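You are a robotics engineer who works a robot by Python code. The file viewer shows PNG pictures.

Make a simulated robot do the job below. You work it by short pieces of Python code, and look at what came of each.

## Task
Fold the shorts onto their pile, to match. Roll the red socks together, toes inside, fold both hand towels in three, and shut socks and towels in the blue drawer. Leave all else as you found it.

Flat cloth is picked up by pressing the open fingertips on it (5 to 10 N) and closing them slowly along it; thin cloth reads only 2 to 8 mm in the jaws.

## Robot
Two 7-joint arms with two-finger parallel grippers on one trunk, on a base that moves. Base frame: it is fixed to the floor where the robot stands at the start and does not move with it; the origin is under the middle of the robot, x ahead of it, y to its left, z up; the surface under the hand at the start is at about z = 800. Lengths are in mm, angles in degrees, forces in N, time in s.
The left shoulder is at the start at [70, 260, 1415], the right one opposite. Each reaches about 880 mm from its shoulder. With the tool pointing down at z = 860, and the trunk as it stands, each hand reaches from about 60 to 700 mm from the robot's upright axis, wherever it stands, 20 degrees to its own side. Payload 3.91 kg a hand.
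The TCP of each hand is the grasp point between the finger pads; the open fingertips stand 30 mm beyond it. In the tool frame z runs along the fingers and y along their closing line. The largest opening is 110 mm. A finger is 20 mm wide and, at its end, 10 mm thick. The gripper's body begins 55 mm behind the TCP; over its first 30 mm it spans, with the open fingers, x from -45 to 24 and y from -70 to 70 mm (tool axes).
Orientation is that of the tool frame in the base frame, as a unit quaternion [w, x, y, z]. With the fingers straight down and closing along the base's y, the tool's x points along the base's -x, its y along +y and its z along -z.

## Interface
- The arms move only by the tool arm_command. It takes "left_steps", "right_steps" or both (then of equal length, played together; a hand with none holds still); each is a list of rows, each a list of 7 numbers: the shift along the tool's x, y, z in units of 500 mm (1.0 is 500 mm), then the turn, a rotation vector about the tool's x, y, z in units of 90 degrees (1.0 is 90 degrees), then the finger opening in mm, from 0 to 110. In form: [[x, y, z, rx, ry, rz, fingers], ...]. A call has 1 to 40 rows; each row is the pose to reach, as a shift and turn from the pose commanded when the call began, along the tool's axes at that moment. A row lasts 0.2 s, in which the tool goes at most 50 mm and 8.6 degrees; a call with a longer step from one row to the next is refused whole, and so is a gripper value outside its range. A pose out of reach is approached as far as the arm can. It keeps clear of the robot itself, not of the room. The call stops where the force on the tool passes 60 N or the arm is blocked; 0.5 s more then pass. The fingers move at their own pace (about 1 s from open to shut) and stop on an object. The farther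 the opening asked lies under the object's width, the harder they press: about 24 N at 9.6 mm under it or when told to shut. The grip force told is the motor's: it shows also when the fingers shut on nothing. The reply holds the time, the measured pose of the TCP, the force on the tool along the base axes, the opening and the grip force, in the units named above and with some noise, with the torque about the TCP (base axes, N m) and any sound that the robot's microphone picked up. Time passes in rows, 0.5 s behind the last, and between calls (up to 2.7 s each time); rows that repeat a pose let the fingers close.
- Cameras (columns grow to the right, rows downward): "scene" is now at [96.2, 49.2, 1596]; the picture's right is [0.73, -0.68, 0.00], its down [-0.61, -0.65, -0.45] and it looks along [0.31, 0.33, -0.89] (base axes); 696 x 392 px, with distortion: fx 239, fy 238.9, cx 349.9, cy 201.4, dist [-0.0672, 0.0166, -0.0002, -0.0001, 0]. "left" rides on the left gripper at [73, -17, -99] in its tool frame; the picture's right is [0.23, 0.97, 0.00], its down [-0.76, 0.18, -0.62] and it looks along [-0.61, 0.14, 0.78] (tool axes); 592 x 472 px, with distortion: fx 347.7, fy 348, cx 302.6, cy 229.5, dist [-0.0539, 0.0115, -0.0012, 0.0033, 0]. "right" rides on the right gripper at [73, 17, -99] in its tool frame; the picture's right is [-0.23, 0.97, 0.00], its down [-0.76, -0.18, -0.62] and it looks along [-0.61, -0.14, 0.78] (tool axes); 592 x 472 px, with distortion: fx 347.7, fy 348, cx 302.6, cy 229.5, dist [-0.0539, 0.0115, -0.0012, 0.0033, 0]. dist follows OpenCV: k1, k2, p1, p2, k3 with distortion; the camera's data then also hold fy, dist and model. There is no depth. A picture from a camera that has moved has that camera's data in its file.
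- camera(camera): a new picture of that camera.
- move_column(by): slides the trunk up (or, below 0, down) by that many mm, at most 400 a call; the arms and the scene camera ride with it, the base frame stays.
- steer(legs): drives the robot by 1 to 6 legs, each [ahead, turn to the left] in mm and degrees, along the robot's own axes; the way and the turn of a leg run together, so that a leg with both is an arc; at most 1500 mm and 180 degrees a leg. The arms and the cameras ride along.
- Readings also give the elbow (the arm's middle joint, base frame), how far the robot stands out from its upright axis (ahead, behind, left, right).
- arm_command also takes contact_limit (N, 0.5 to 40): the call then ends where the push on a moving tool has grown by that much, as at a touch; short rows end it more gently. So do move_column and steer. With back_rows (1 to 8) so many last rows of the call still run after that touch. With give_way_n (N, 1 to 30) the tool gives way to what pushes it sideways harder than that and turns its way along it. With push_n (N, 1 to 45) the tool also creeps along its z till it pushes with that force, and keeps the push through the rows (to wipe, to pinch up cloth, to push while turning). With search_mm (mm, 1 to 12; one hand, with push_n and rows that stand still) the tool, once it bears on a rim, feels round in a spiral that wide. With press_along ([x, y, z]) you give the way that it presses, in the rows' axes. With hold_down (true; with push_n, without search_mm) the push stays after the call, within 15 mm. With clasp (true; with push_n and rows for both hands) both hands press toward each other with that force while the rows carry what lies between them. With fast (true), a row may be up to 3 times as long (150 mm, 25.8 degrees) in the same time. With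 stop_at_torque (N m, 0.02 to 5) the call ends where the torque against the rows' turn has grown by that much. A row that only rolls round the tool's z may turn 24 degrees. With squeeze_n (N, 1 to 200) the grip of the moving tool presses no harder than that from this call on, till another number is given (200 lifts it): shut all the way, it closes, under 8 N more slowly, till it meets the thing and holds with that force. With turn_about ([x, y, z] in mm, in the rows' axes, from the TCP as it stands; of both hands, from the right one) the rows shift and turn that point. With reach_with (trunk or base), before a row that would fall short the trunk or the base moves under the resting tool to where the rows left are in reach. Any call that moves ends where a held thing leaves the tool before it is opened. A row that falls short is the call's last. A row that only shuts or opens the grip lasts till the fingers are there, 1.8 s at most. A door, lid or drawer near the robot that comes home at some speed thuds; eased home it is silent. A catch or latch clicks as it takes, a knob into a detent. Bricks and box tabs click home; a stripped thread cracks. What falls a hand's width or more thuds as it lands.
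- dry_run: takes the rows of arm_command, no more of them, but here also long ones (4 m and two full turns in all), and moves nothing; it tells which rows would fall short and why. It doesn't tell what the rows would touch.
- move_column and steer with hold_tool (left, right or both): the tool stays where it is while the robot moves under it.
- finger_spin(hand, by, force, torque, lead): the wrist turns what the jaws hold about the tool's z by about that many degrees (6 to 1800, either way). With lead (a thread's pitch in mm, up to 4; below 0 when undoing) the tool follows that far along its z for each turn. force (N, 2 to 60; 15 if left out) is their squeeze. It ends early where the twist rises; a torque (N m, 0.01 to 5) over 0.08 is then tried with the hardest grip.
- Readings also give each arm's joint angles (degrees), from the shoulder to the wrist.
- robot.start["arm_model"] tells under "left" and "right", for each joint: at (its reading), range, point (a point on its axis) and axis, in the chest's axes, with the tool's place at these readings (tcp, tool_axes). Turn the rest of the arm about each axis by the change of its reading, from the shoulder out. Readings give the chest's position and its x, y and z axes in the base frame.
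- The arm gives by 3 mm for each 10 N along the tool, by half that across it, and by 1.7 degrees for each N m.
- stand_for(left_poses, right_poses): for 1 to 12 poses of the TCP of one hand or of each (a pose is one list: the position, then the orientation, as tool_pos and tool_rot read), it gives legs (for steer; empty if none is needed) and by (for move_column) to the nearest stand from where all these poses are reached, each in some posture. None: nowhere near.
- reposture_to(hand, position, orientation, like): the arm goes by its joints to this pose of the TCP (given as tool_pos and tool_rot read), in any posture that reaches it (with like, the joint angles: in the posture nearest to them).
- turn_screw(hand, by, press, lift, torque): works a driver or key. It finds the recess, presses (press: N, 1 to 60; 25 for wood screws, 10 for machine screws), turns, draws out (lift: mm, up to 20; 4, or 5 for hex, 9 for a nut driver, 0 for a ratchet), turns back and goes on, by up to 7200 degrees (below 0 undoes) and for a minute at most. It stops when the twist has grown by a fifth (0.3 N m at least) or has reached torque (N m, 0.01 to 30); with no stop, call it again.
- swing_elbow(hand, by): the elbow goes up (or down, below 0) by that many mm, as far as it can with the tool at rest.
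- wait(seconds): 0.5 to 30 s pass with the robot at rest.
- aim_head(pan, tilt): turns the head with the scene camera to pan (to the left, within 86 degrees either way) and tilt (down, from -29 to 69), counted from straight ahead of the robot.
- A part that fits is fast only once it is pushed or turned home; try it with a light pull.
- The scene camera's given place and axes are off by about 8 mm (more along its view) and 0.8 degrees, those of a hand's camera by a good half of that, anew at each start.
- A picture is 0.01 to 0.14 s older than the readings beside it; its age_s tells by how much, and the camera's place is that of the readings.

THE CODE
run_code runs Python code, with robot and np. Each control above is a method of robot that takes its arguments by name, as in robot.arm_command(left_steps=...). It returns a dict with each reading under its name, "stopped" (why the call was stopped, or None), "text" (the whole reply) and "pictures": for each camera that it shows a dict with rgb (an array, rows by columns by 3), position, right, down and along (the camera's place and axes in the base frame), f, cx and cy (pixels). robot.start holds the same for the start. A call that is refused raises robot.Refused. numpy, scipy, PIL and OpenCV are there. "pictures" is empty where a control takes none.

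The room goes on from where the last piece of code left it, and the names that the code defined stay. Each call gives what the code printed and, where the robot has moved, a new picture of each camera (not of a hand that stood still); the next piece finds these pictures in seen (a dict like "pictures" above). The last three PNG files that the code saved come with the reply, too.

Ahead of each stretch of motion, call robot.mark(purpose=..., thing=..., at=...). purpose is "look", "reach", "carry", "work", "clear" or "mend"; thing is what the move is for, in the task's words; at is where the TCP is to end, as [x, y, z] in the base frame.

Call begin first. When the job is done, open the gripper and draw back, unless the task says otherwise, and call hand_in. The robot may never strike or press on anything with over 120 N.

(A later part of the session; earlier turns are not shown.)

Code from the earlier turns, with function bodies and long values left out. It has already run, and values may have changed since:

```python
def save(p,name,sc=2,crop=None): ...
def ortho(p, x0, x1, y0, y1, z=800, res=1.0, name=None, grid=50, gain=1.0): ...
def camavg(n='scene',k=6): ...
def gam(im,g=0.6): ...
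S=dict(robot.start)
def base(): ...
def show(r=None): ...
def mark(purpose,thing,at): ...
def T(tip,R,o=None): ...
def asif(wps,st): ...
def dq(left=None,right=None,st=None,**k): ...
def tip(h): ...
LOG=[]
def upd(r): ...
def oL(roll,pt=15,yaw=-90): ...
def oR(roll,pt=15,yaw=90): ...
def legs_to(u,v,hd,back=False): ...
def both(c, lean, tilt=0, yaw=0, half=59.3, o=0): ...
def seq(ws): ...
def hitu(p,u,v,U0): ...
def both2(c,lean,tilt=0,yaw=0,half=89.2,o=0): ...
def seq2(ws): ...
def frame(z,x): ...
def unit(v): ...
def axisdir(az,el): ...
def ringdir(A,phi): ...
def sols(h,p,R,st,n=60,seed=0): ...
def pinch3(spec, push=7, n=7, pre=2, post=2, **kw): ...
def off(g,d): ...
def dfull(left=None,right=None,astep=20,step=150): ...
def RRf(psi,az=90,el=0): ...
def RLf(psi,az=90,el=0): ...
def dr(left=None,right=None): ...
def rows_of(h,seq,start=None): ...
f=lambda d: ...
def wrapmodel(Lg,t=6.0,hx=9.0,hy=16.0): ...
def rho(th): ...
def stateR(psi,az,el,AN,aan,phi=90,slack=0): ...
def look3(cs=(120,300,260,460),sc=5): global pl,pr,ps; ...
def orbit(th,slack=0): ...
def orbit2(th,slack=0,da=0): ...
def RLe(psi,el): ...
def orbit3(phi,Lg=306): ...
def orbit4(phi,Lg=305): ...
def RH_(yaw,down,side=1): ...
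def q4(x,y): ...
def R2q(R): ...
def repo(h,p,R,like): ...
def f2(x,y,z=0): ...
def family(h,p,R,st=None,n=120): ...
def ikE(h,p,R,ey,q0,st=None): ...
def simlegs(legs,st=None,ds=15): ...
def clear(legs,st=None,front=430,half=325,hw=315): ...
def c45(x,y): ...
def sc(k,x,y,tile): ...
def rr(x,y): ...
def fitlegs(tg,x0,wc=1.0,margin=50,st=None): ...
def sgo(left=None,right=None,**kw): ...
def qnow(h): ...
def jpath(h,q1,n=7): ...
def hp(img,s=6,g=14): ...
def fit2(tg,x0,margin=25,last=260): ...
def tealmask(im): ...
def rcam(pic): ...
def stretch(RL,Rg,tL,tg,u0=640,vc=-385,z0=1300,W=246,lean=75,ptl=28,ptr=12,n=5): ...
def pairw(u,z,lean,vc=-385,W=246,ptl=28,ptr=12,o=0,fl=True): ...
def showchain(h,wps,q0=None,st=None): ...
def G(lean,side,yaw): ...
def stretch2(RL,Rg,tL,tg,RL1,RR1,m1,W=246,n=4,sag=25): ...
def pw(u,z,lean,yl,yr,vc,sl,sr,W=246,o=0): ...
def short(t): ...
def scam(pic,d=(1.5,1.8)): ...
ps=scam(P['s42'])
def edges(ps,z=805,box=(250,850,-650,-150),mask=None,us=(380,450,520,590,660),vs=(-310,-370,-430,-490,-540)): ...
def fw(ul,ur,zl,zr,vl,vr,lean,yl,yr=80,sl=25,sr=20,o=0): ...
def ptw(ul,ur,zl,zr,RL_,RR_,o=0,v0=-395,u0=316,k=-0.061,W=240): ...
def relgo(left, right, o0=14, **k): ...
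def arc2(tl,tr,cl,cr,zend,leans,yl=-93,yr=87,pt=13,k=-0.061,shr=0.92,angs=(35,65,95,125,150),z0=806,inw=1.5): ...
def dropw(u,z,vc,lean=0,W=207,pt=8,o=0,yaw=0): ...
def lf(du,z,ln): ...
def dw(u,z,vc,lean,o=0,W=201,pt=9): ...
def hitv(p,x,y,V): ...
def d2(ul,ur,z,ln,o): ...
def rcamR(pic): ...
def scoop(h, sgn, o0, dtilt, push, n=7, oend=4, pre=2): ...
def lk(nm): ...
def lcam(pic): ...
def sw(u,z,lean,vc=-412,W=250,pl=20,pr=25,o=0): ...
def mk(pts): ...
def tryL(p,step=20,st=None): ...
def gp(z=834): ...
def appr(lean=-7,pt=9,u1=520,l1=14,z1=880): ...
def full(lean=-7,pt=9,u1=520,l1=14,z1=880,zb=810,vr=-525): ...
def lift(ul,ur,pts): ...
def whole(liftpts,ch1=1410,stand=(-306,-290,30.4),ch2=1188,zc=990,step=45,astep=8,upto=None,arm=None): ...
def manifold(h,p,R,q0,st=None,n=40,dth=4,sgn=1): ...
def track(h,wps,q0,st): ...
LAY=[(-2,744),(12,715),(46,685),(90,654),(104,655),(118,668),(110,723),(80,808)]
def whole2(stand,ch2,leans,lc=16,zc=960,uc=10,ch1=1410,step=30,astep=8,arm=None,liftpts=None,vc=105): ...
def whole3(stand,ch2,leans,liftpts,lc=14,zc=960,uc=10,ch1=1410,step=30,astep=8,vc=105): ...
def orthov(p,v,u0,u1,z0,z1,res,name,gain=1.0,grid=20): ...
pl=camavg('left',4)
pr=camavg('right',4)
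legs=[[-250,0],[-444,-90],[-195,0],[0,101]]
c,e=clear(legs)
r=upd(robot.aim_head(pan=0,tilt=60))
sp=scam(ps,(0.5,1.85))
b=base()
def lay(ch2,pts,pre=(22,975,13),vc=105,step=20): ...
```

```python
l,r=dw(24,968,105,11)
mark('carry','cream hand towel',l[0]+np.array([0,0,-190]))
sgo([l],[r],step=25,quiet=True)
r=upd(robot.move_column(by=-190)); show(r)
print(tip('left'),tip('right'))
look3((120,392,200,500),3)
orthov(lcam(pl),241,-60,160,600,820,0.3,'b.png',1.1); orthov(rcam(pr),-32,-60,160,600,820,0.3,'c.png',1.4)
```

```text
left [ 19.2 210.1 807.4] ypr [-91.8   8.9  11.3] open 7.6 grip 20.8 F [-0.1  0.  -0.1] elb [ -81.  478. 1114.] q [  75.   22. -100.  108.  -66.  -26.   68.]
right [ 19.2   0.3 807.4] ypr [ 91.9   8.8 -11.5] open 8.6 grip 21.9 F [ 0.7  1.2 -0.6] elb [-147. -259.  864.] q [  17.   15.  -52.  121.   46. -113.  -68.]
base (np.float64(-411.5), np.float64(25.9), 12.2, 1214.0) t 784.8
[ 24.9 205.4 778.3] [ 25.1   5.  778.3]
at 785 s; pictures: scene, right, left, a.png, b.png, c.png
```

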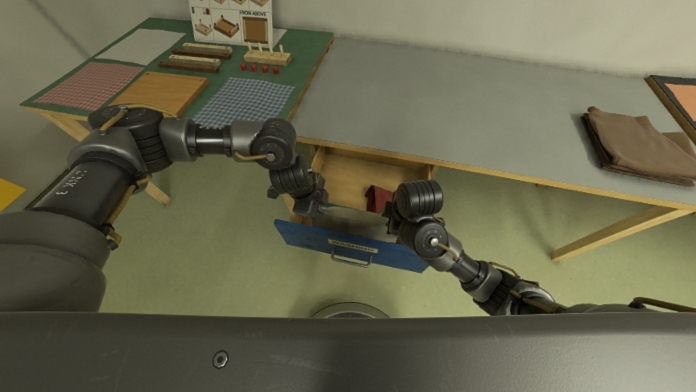

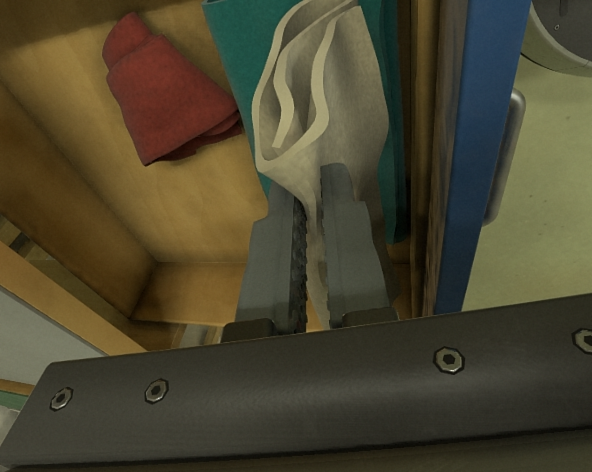

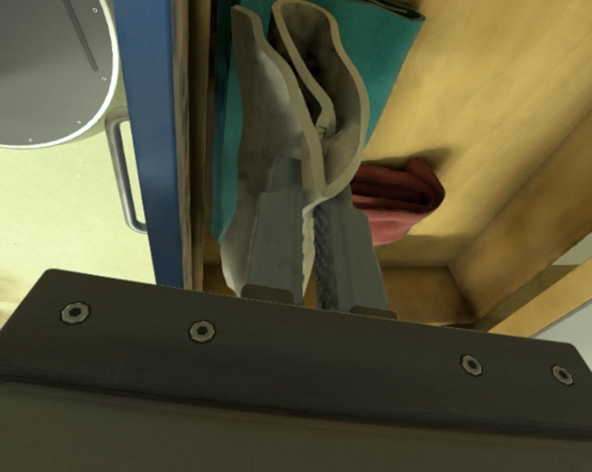

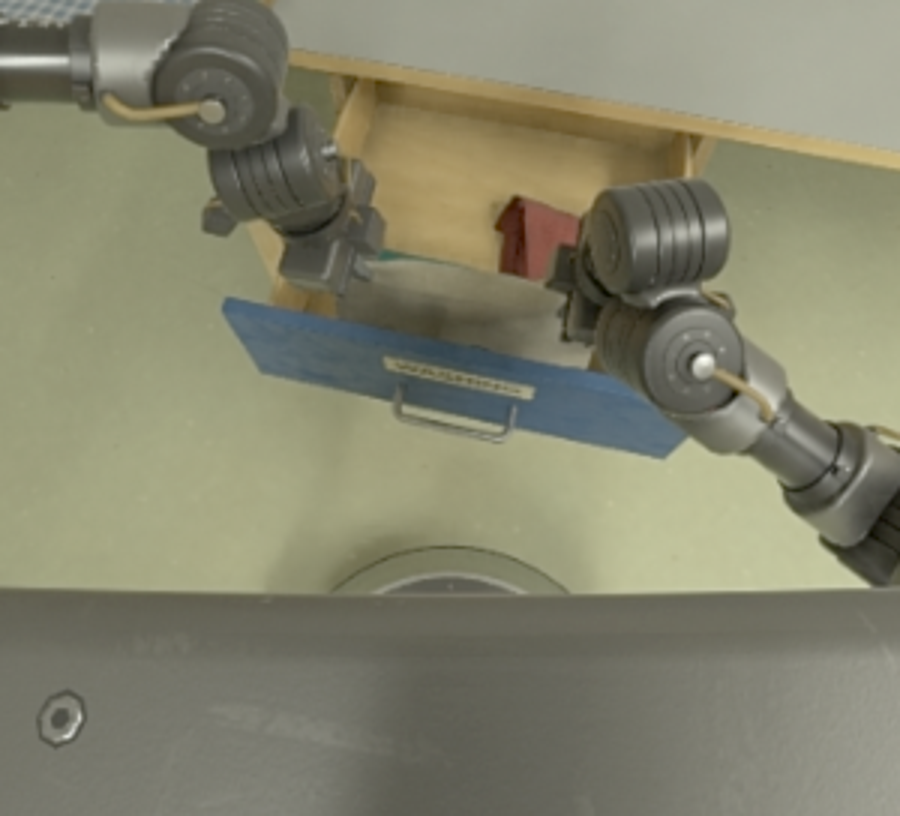

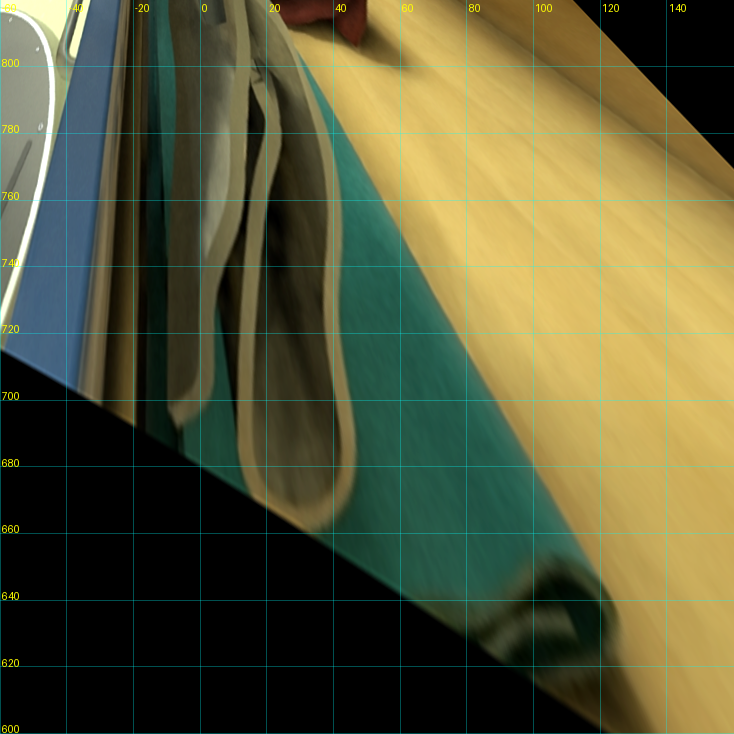

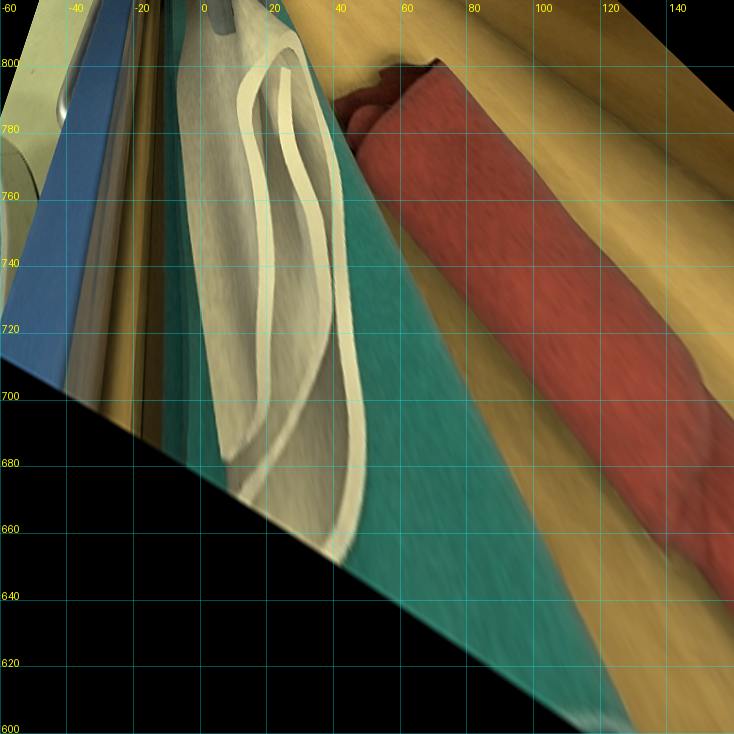

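```python
pts=[(3,744,4),(22,720,-1),(53,692,-4),(82,666,-6),(98,651,-7)]
W=[dw(u,z,105,ln) for u,z,ln in pts]; L=[w[0] for w in W]; R=[w[1] for w in W]
rel_=[(112,653,-7,26),(128,668,-7,34),(120,723,0,40)]
W2=[dw(u,z,105,ln,o) for u,z,ln,o in rel_]; L2=[w[0] for w in W2]; R2=[w[1] for w in W2]
t=dq(L+L2,R+R2,step=16); print(short(t)); assert t.startswith('OK')
mark('carry','cream hand towel',L[-1][0])
sgo(L,R,step=16)
print(tip('left'),tip('right'))
look3((120,392,200,500),3)
```

```text
OK /19
left [100.7 210.4 680. ] ypr [-89.3   8.8  -7. ] open 7.6 grip 20.3 F [-0.  -1.1  0.1] elb [ -55.  337. 1057.] q [  67.   -0. -108.   43.  -62.    7.   34.]
right [100.3  -1.  680. ] ypr [88.9  8.6  7.2] open 8.6 grip 21.3 F [-0.3  2.2 -0.3] elb [-154. -120.  872.] q [  19.   -8.  -15.   75.   47. -101. -107.]
base (np.float64(-411.5), np.float64(25.9), 12.2, 1215.0) t 788.6
left joints allow a turn about the tool's z of: [230.0, -230.0]
right joints allow a turn about the tool's z of: [90.0, -20.0]
[ 97.1 205.8 650.6] [ 96.6   3.6 650.6]
at 789 s; pictures: scene, right, left, a.png, b.png, c.png
```

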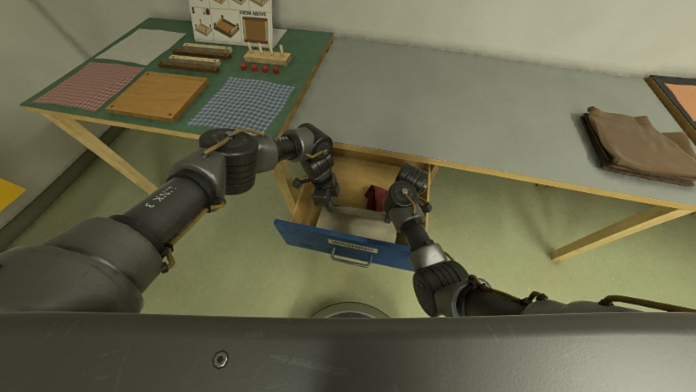

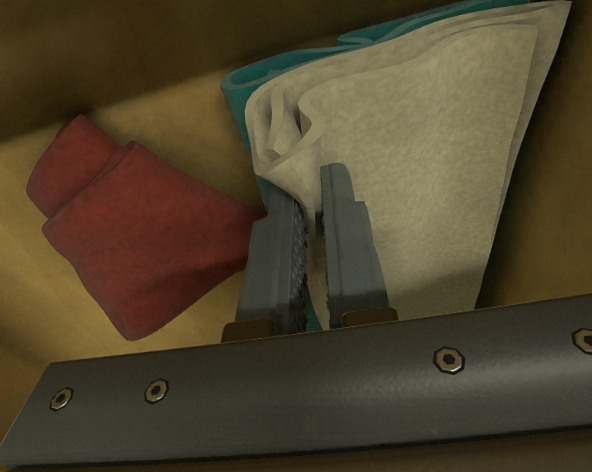

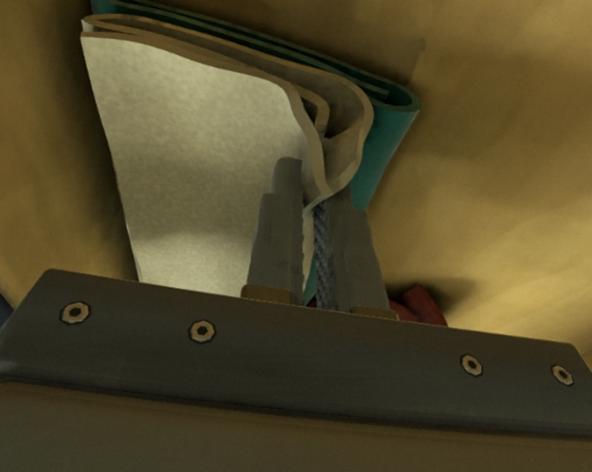

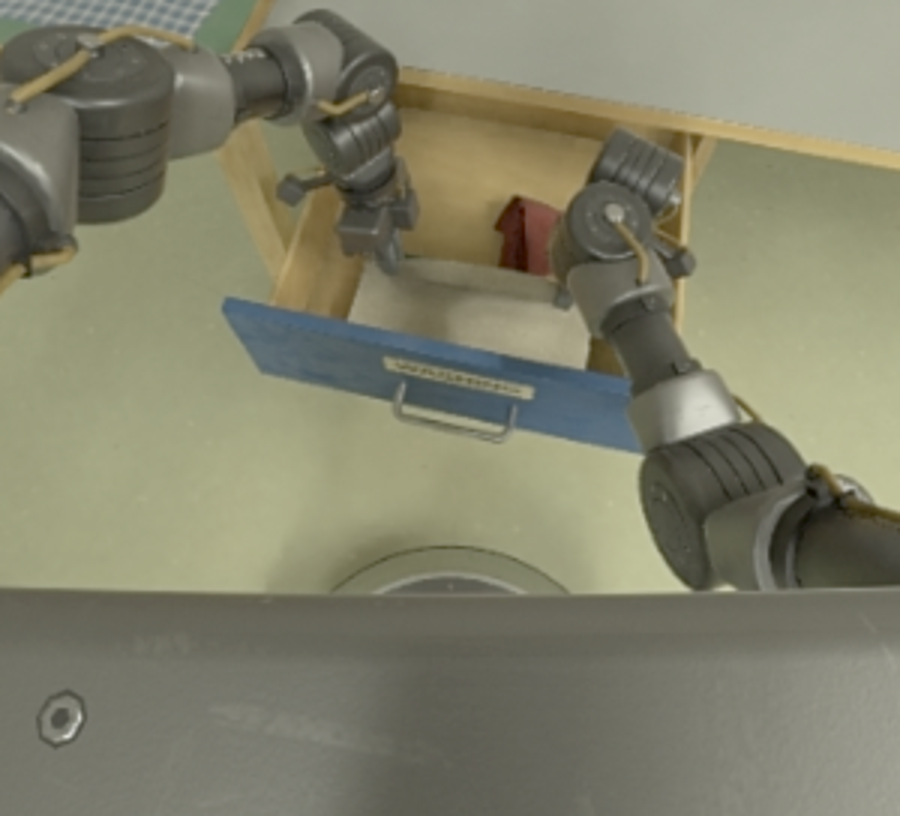

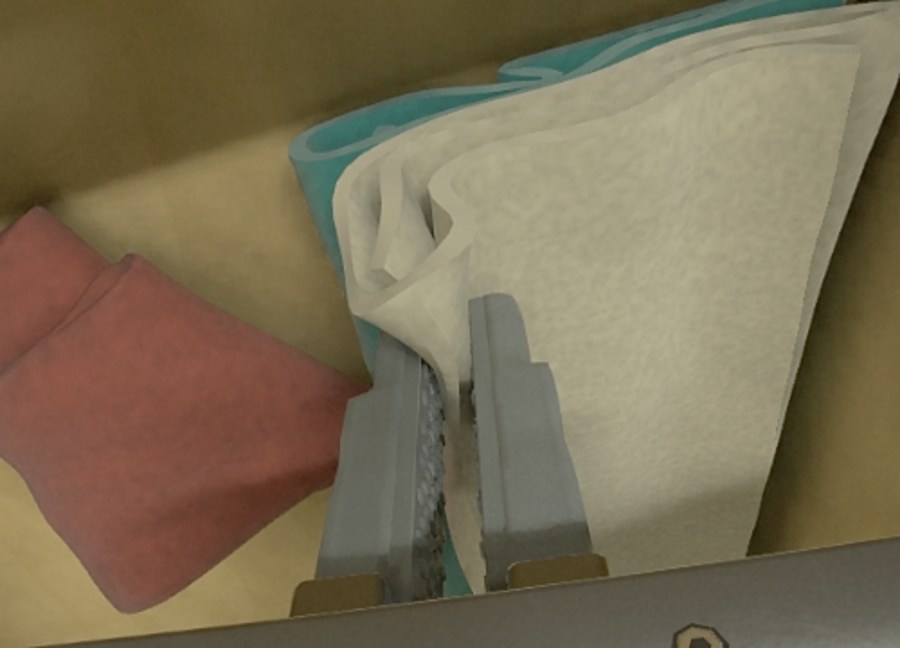

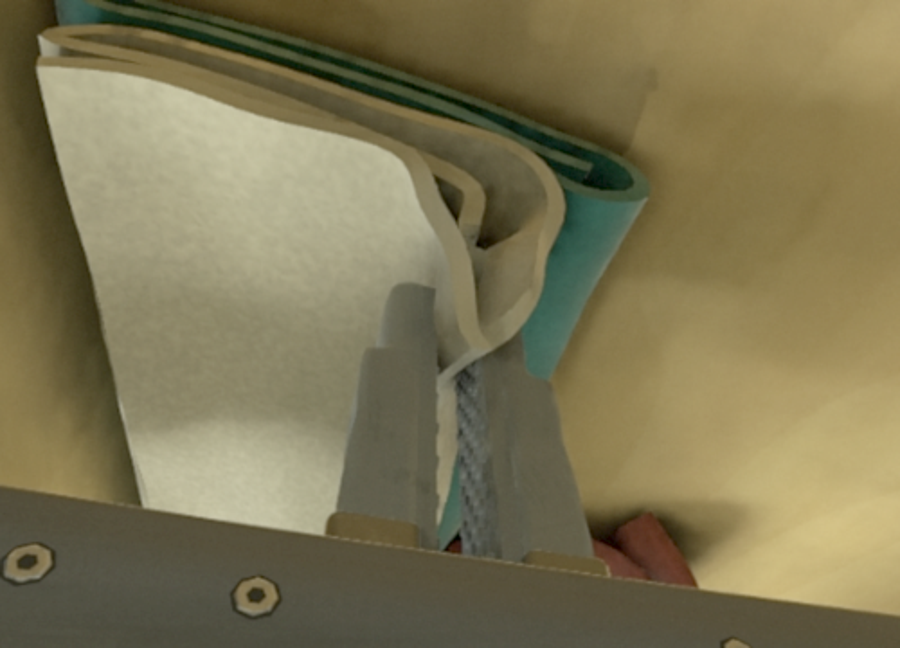

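```python
rel_=[(112,653,-7,26),(128,668,-7,34),(120,723,0,36),(90,785,12,30)]
W2=[dw(u,z,105,ln,o) for u,z,ln,o in rel_]; L2=[w[0] for w in W2]; R2=[w[1] for w in W2]
t=dq(L2,R2,step=20); print(short(t)); assert t.startswith('OK')
mark('clear','cream hand towel',L2[-1][0])
r=relgo(L2,R2,step=20,o0=22)
print(tip('left'),tip('right'))
look3((120,392,200,500),3)
```

```text
OK /10
left [ 84.4 210.3 814.2] ypr [-91.4   8.8  12. ] open 31.6 grip 0.0 F [0.5 0.6 0.1] elb [ -69.  459. 1122.] q [ 76.  19. -98.  94. -65. -20.  58.]
right [ 84.2  -0.8 814.2] ypr [ 91.7   8.8 -12.3] open 31.7 grip 0.0 F [ 0.7  0.6 -0.4] elb [-125. -228.  872.] q [  21.   10.  -44.  111.   51. -112.  -82.]
base (np.float64(-411.5), np.float64(25.9), 12.2, 1215.0) t 791.5
left joints allow a turn about the tool's z of: [250.0, -120.0]
right joints allow a turn about the tool's z of: [20.0, -100.0]
[ 90.5 205.6 785.2] [ 90.4   3.9 785.2]
at 792 s; pictures: scene, right, left, a.png, b.png, c.png
```

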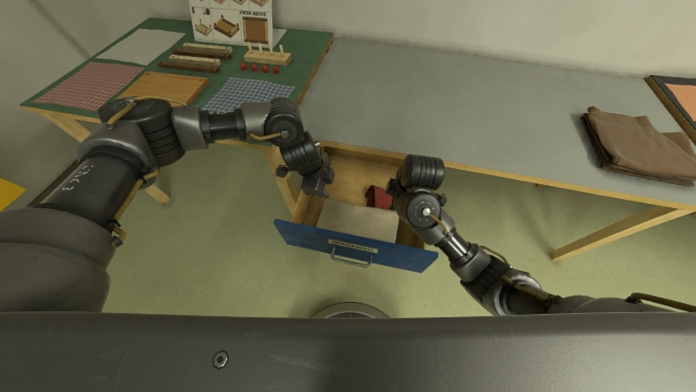

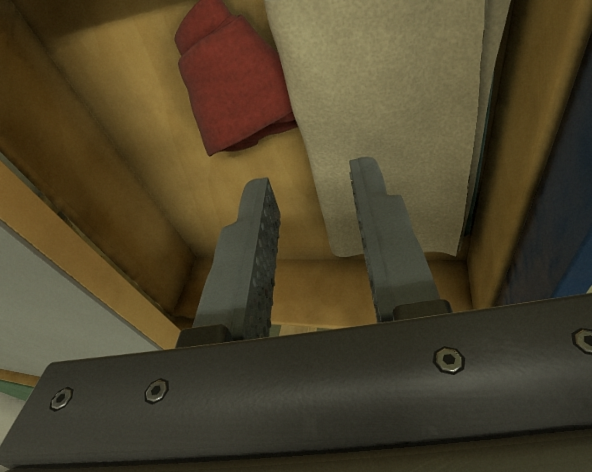

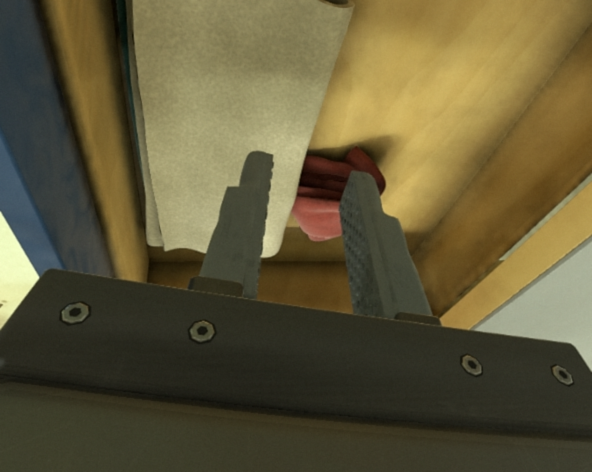

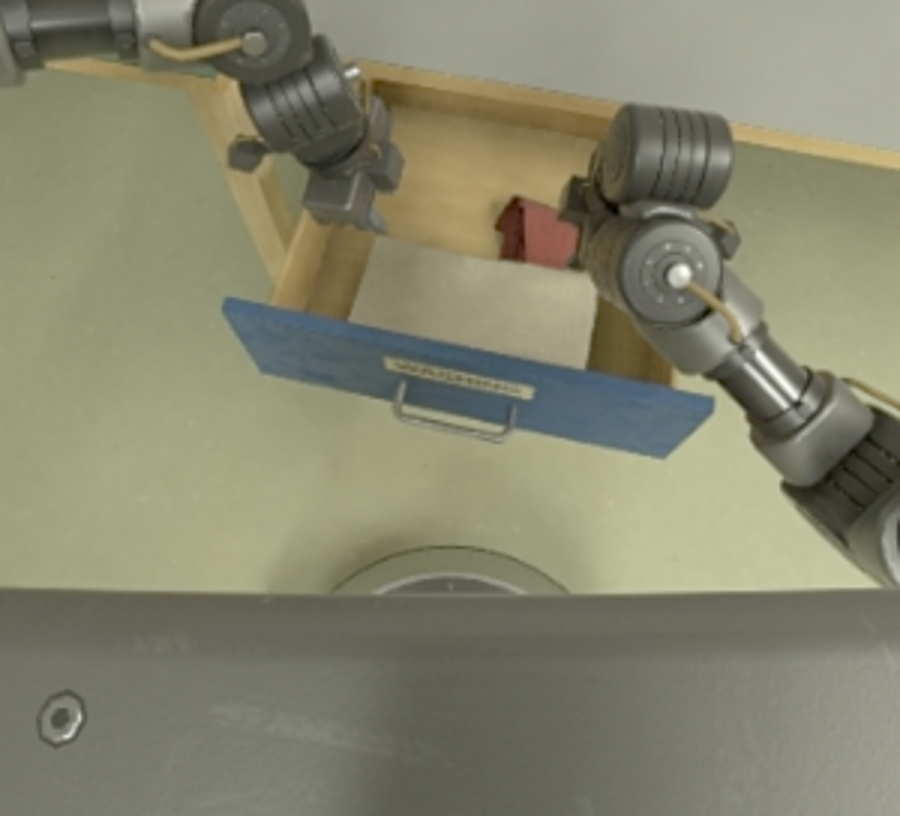

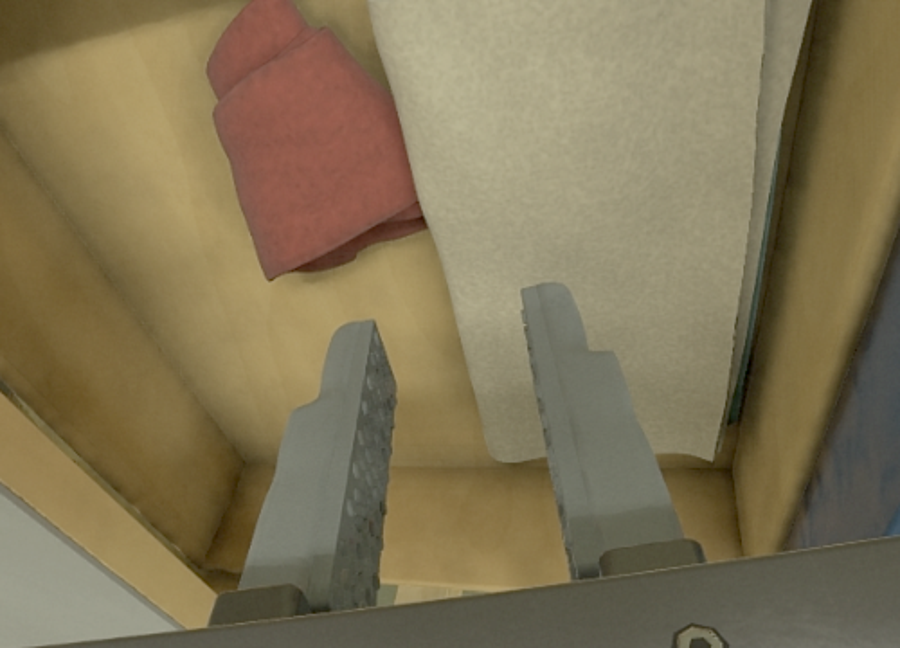

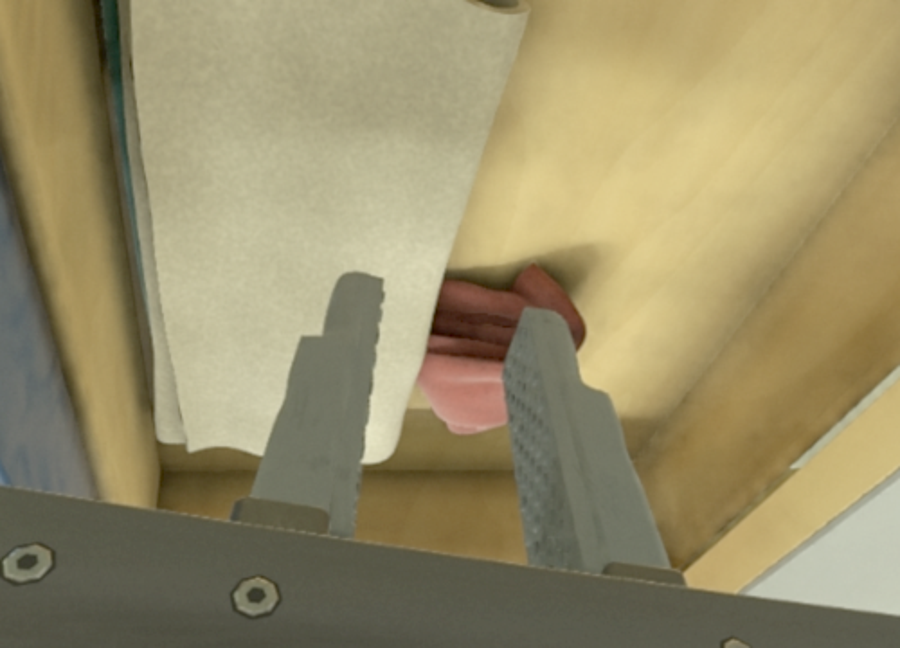

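```python
pr=camavg('right',5); pl=camavg('left',5); ps=camavg('scene',5)
save(gam(pr['rgb'],0.55)[0:180,150:330],'a.png',5)
save(gam(pl['rgb'],0.55)[130:260,270:410],'b.png',6)
ortho(rcam(pr),-40,320,-120,320,z=630,res=0.45,name='c.png',grid=20,gain=1.8)
```

```text
at 792 s; pictures: a.png, b.png, c.png
```

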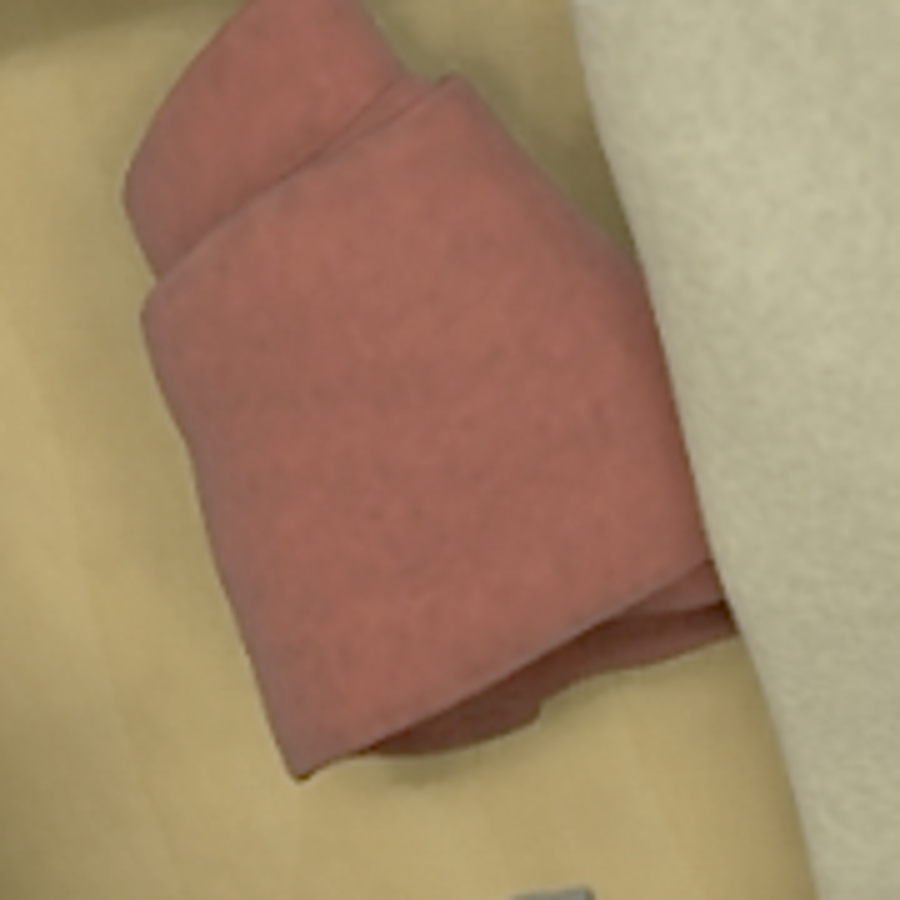

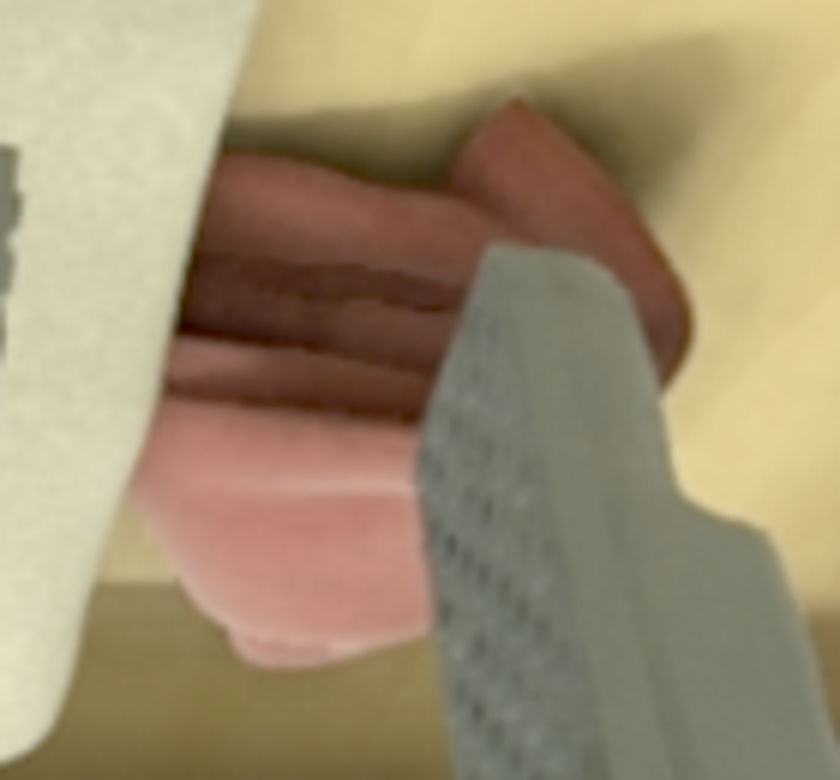

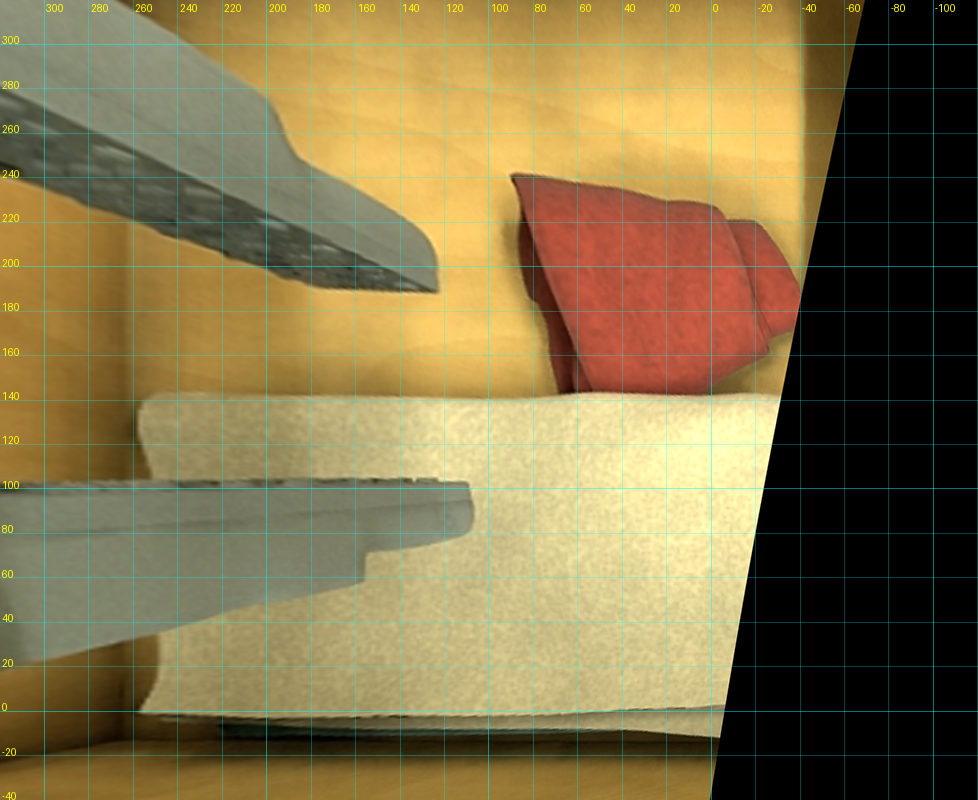

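```python
def shutpath(v=70,z=725,l0=35,l1=52,pt=9,yaw=90):
    A=[T([10,20,800],oR(22,pt,yaw),16),T([-62,v-25,795],oR(l0-3,pt,yaw),0),T([-76,v-5,750],oR(l0,pt,yaw),0),T([-66,v,z],oR(l0+2,pt,yaw),0)]
    B=[T([100,v,z],oR((l0+l1)/2+3,pt,yaw),0),T([275,v,z],oR(l1,pt,yaw),0)]
    return A,B
Lp=[T([60,240,830],oL(14,9,-90),30),T([20,290,865],oL(16,9,-90),30),T([0,315,875],oL(16,9,-90),30),T([-5,320,878],oL(16,9,-90),30)]
for v in (70,40):
  for l0,l1 in ((35,52),(42,55),(28,50)):
    for pt in (9,18):
        A,B=shutpath(v,725,l0,l1,pt)
        print(v,l0,l1,pt,short(dq(Lp,A,step=35)),'|',short(dq(None,A+B,step=30)))
```

```text
70 35 52 9 right  4, 5, 6, 7, 8, 9 (row 4: the arm would meet the robot's body;  32.0 mm and 4.0 ) /9 | right  4, 5, 6, 7, 8, 9, 10, 11 (row 4: the arm would meet the robot's body;  10.0 mm and 1.0 ) /21
70 35 52 18 OK /9 | OK /21
70 42 55 9 right  4, 5, 6, 7, 8, 9 (row 4: the arm would meet the robot's body;  32.0 mm and 5.0 ) /9 | right  4, 5, 6, 7, 8, 9, 10, 11, 12, 13 (row 4: the arm would meet the robot's body;  10.0 mm and 2.0 ) /21
70 42 55 18 OK /9 | OK /21
70 28 50 9 right  4, 5, 6, 7, 8, 9 (row 4: the arm would meet the robot's body;  10.0 mm and 1.0 ) /9 | right  4, 5, 6, 7, 8, 9, 10, 11 (row 4: the arm would meet the robot's body;  9.0 mm and 1.0 ) /21
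70 28 50 18 OK /9 | OK /21
40 35 52 9 right  4, 5, 6, 7, 8, 9 (row 4: the arm would meet the robot's body;  11.0 mm and 1.0 ) /9 | right  4, 5, 6, 7, 8, 9, 10 (row 4: the arm would meet the robot's body;  10.0 mm and 1.0 ) /21
40 35 52 18 OK /9 | OK /21
40 42 55 9 right  4, 5, 6, 7, 8, 9 (row 4: the arm would meet the robot's body;  32.0 mm and 6.0 ) /9 | right  4, 5, 6, 7, 8, 9, 10, 11 (row 4: the arm would meet the robot's body;  10.0 mm and 2.0 ) /21
40 42 55 18 OK /9 | right  15, 16, 17, 18, 19 (row 15: joint 3 at its end ;  25.0 mm and 1.0 ) /21
40 28 50 9 right  4, 5, 6, 7, 8, 9 (row 4: the arm would meet the robot's body;  10.0 mm and 1.0 ) /9 | right  5, 6, 7, 8, 9, 10, 11 (row 5: the arm would meet the robot's body;  29.0 mm and 1.0 ) /21
40 28 50 18 OK /9 | OK /21
at 792 s; pictures: scene
```

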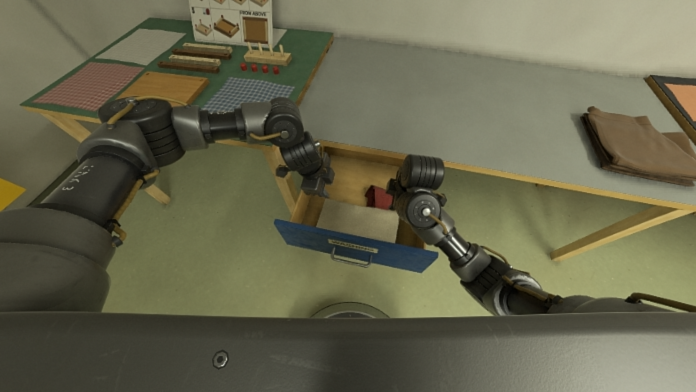

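```python
A,B=shutpath(70,725,33,52,19)
print(short(dq(None,A+B,step=30)))
mark('reach','blue drawer',A[-1][0])
sgo(Lp,A,step=35)
print(tip('left'),tip('right'))
look3((120,392,200,500),3)
```

```text
OK /21
left [-13.4 324.1 906.6] ypr [-92.5   8.4  16.2] open 31.6 grip 0.0 F [-0.1 -0.3  0.2] elb [-158.  587. 1182.] q [ 84.  43. -94. 128. -72. -21.  67.]
right [-82.6  59.7 748.4] ypr [101.3  15.6 -36.3] open 0.0 grip 19.0 F [ 0.9 -0.1 -0.6] elb [ -11. -241.  956.] q [  47.   17. -108.  121.  -33.  -90.   61.]
base (np.float64(-411.5), np.float64(25.9), 12.2, 1215.0) t 793.8
left joints allow a turn about the tool's z of: [240.0, -100.0]
right joints allow a turn about the tool's z of: [140.0, -250.0]
[ -5.2 319.5 878.1] [-66.5  69.6 725.1]
at 794 s; pictures: scene, right, left, a.png, b.png, c.png
```

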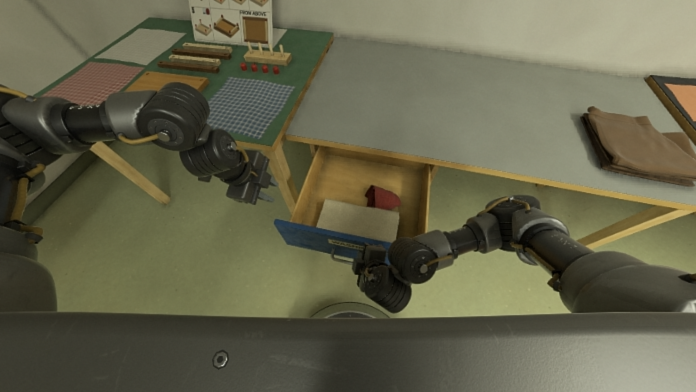

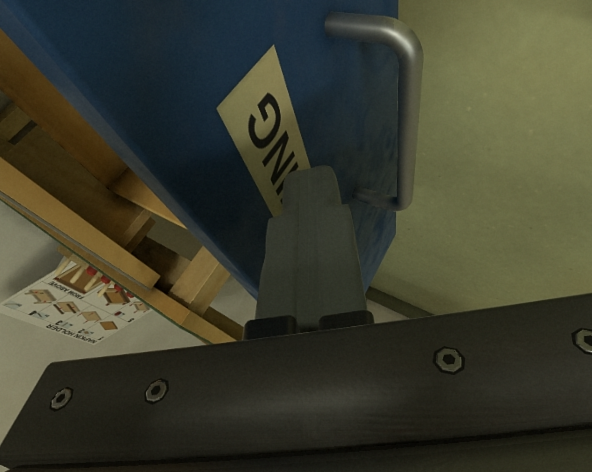

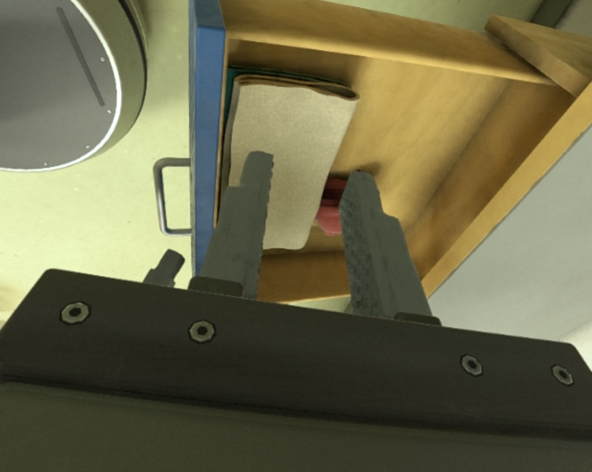

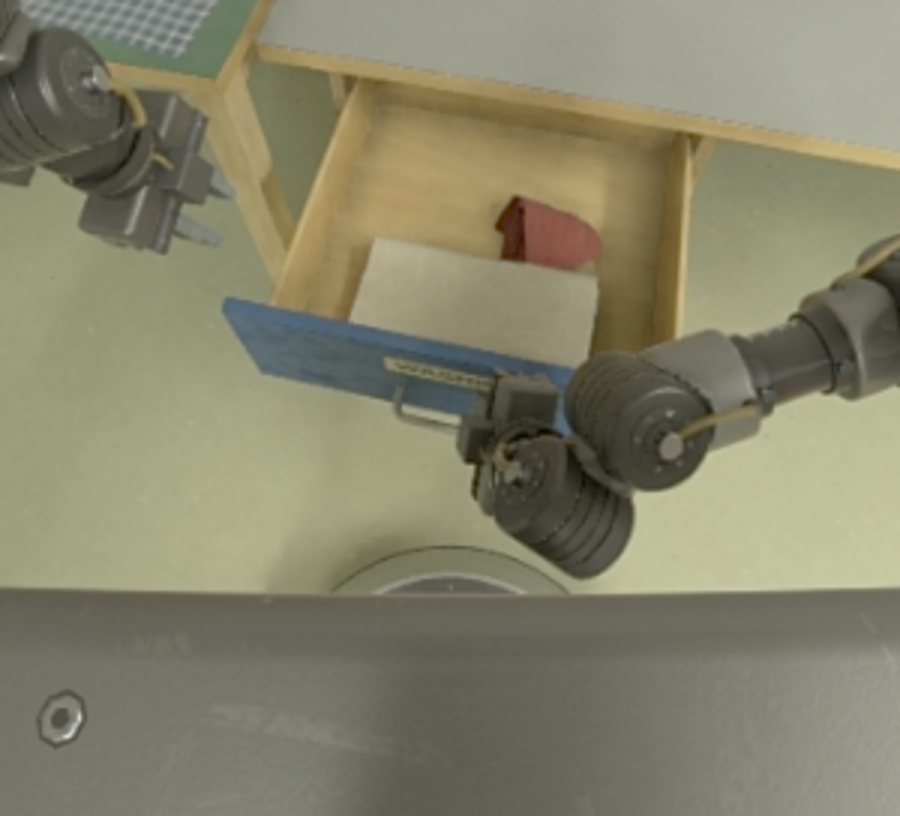

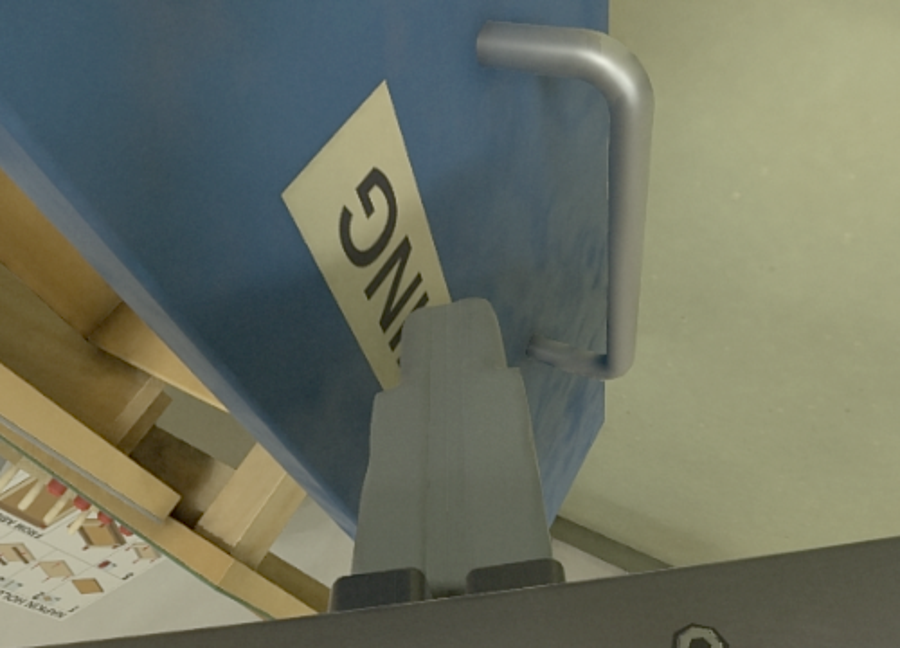

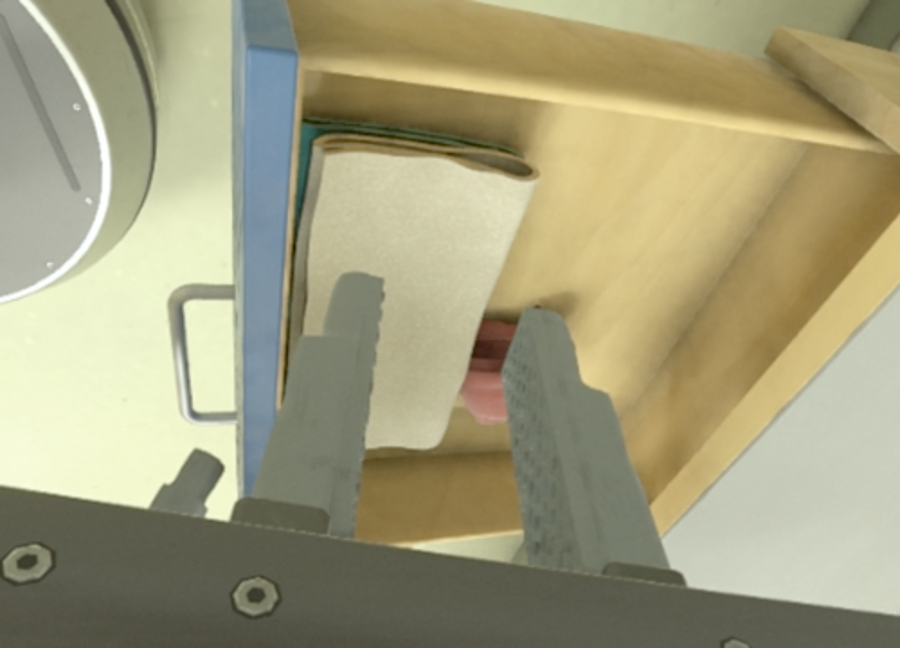

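```python
B=[T([90,70,725],oR(45,19,90),0),T([243,70,725],oR(52,19,90),0)]
E=T([285,70,725],oR(52,19,90),0)
print(short(dq(None,B+[E],step=22)))
mark('work','blue drawer',E[0]-np.array([18,0,0]))
sgo(None,B,step=22)
print(tip('right'))
look3((120,392,200,500),3)
```

```text
OK /17
left [-13.3 324.7 906.5] ypr [-92.4   8.4  16.2] open 31.6 grip 0.2 F [-0.1  0.6  0.3] elb [-159.  588. 1182.] q [ 84.  43. -94. 128. -72. -20.  67.]
right [216.2  59.  741.2] ypr [105.5  11.6 -52.8] open 0.0 grip 19.0 F [-6.4 -2.2 -6.2] elb [  70. -212. 1084.] q [  73.   15. -133.   84.    2.  -53.   47.]
base (np.float64(-411.5), np.float64(25.9), 12.2, 1214.1) t 797.2
right joints allow a turn about the tool's z of: [250.0, -240.0]
[238.3  68.9 723.4]
at 798 s; pictures: scene, right, a.png, b.png, c.png
```

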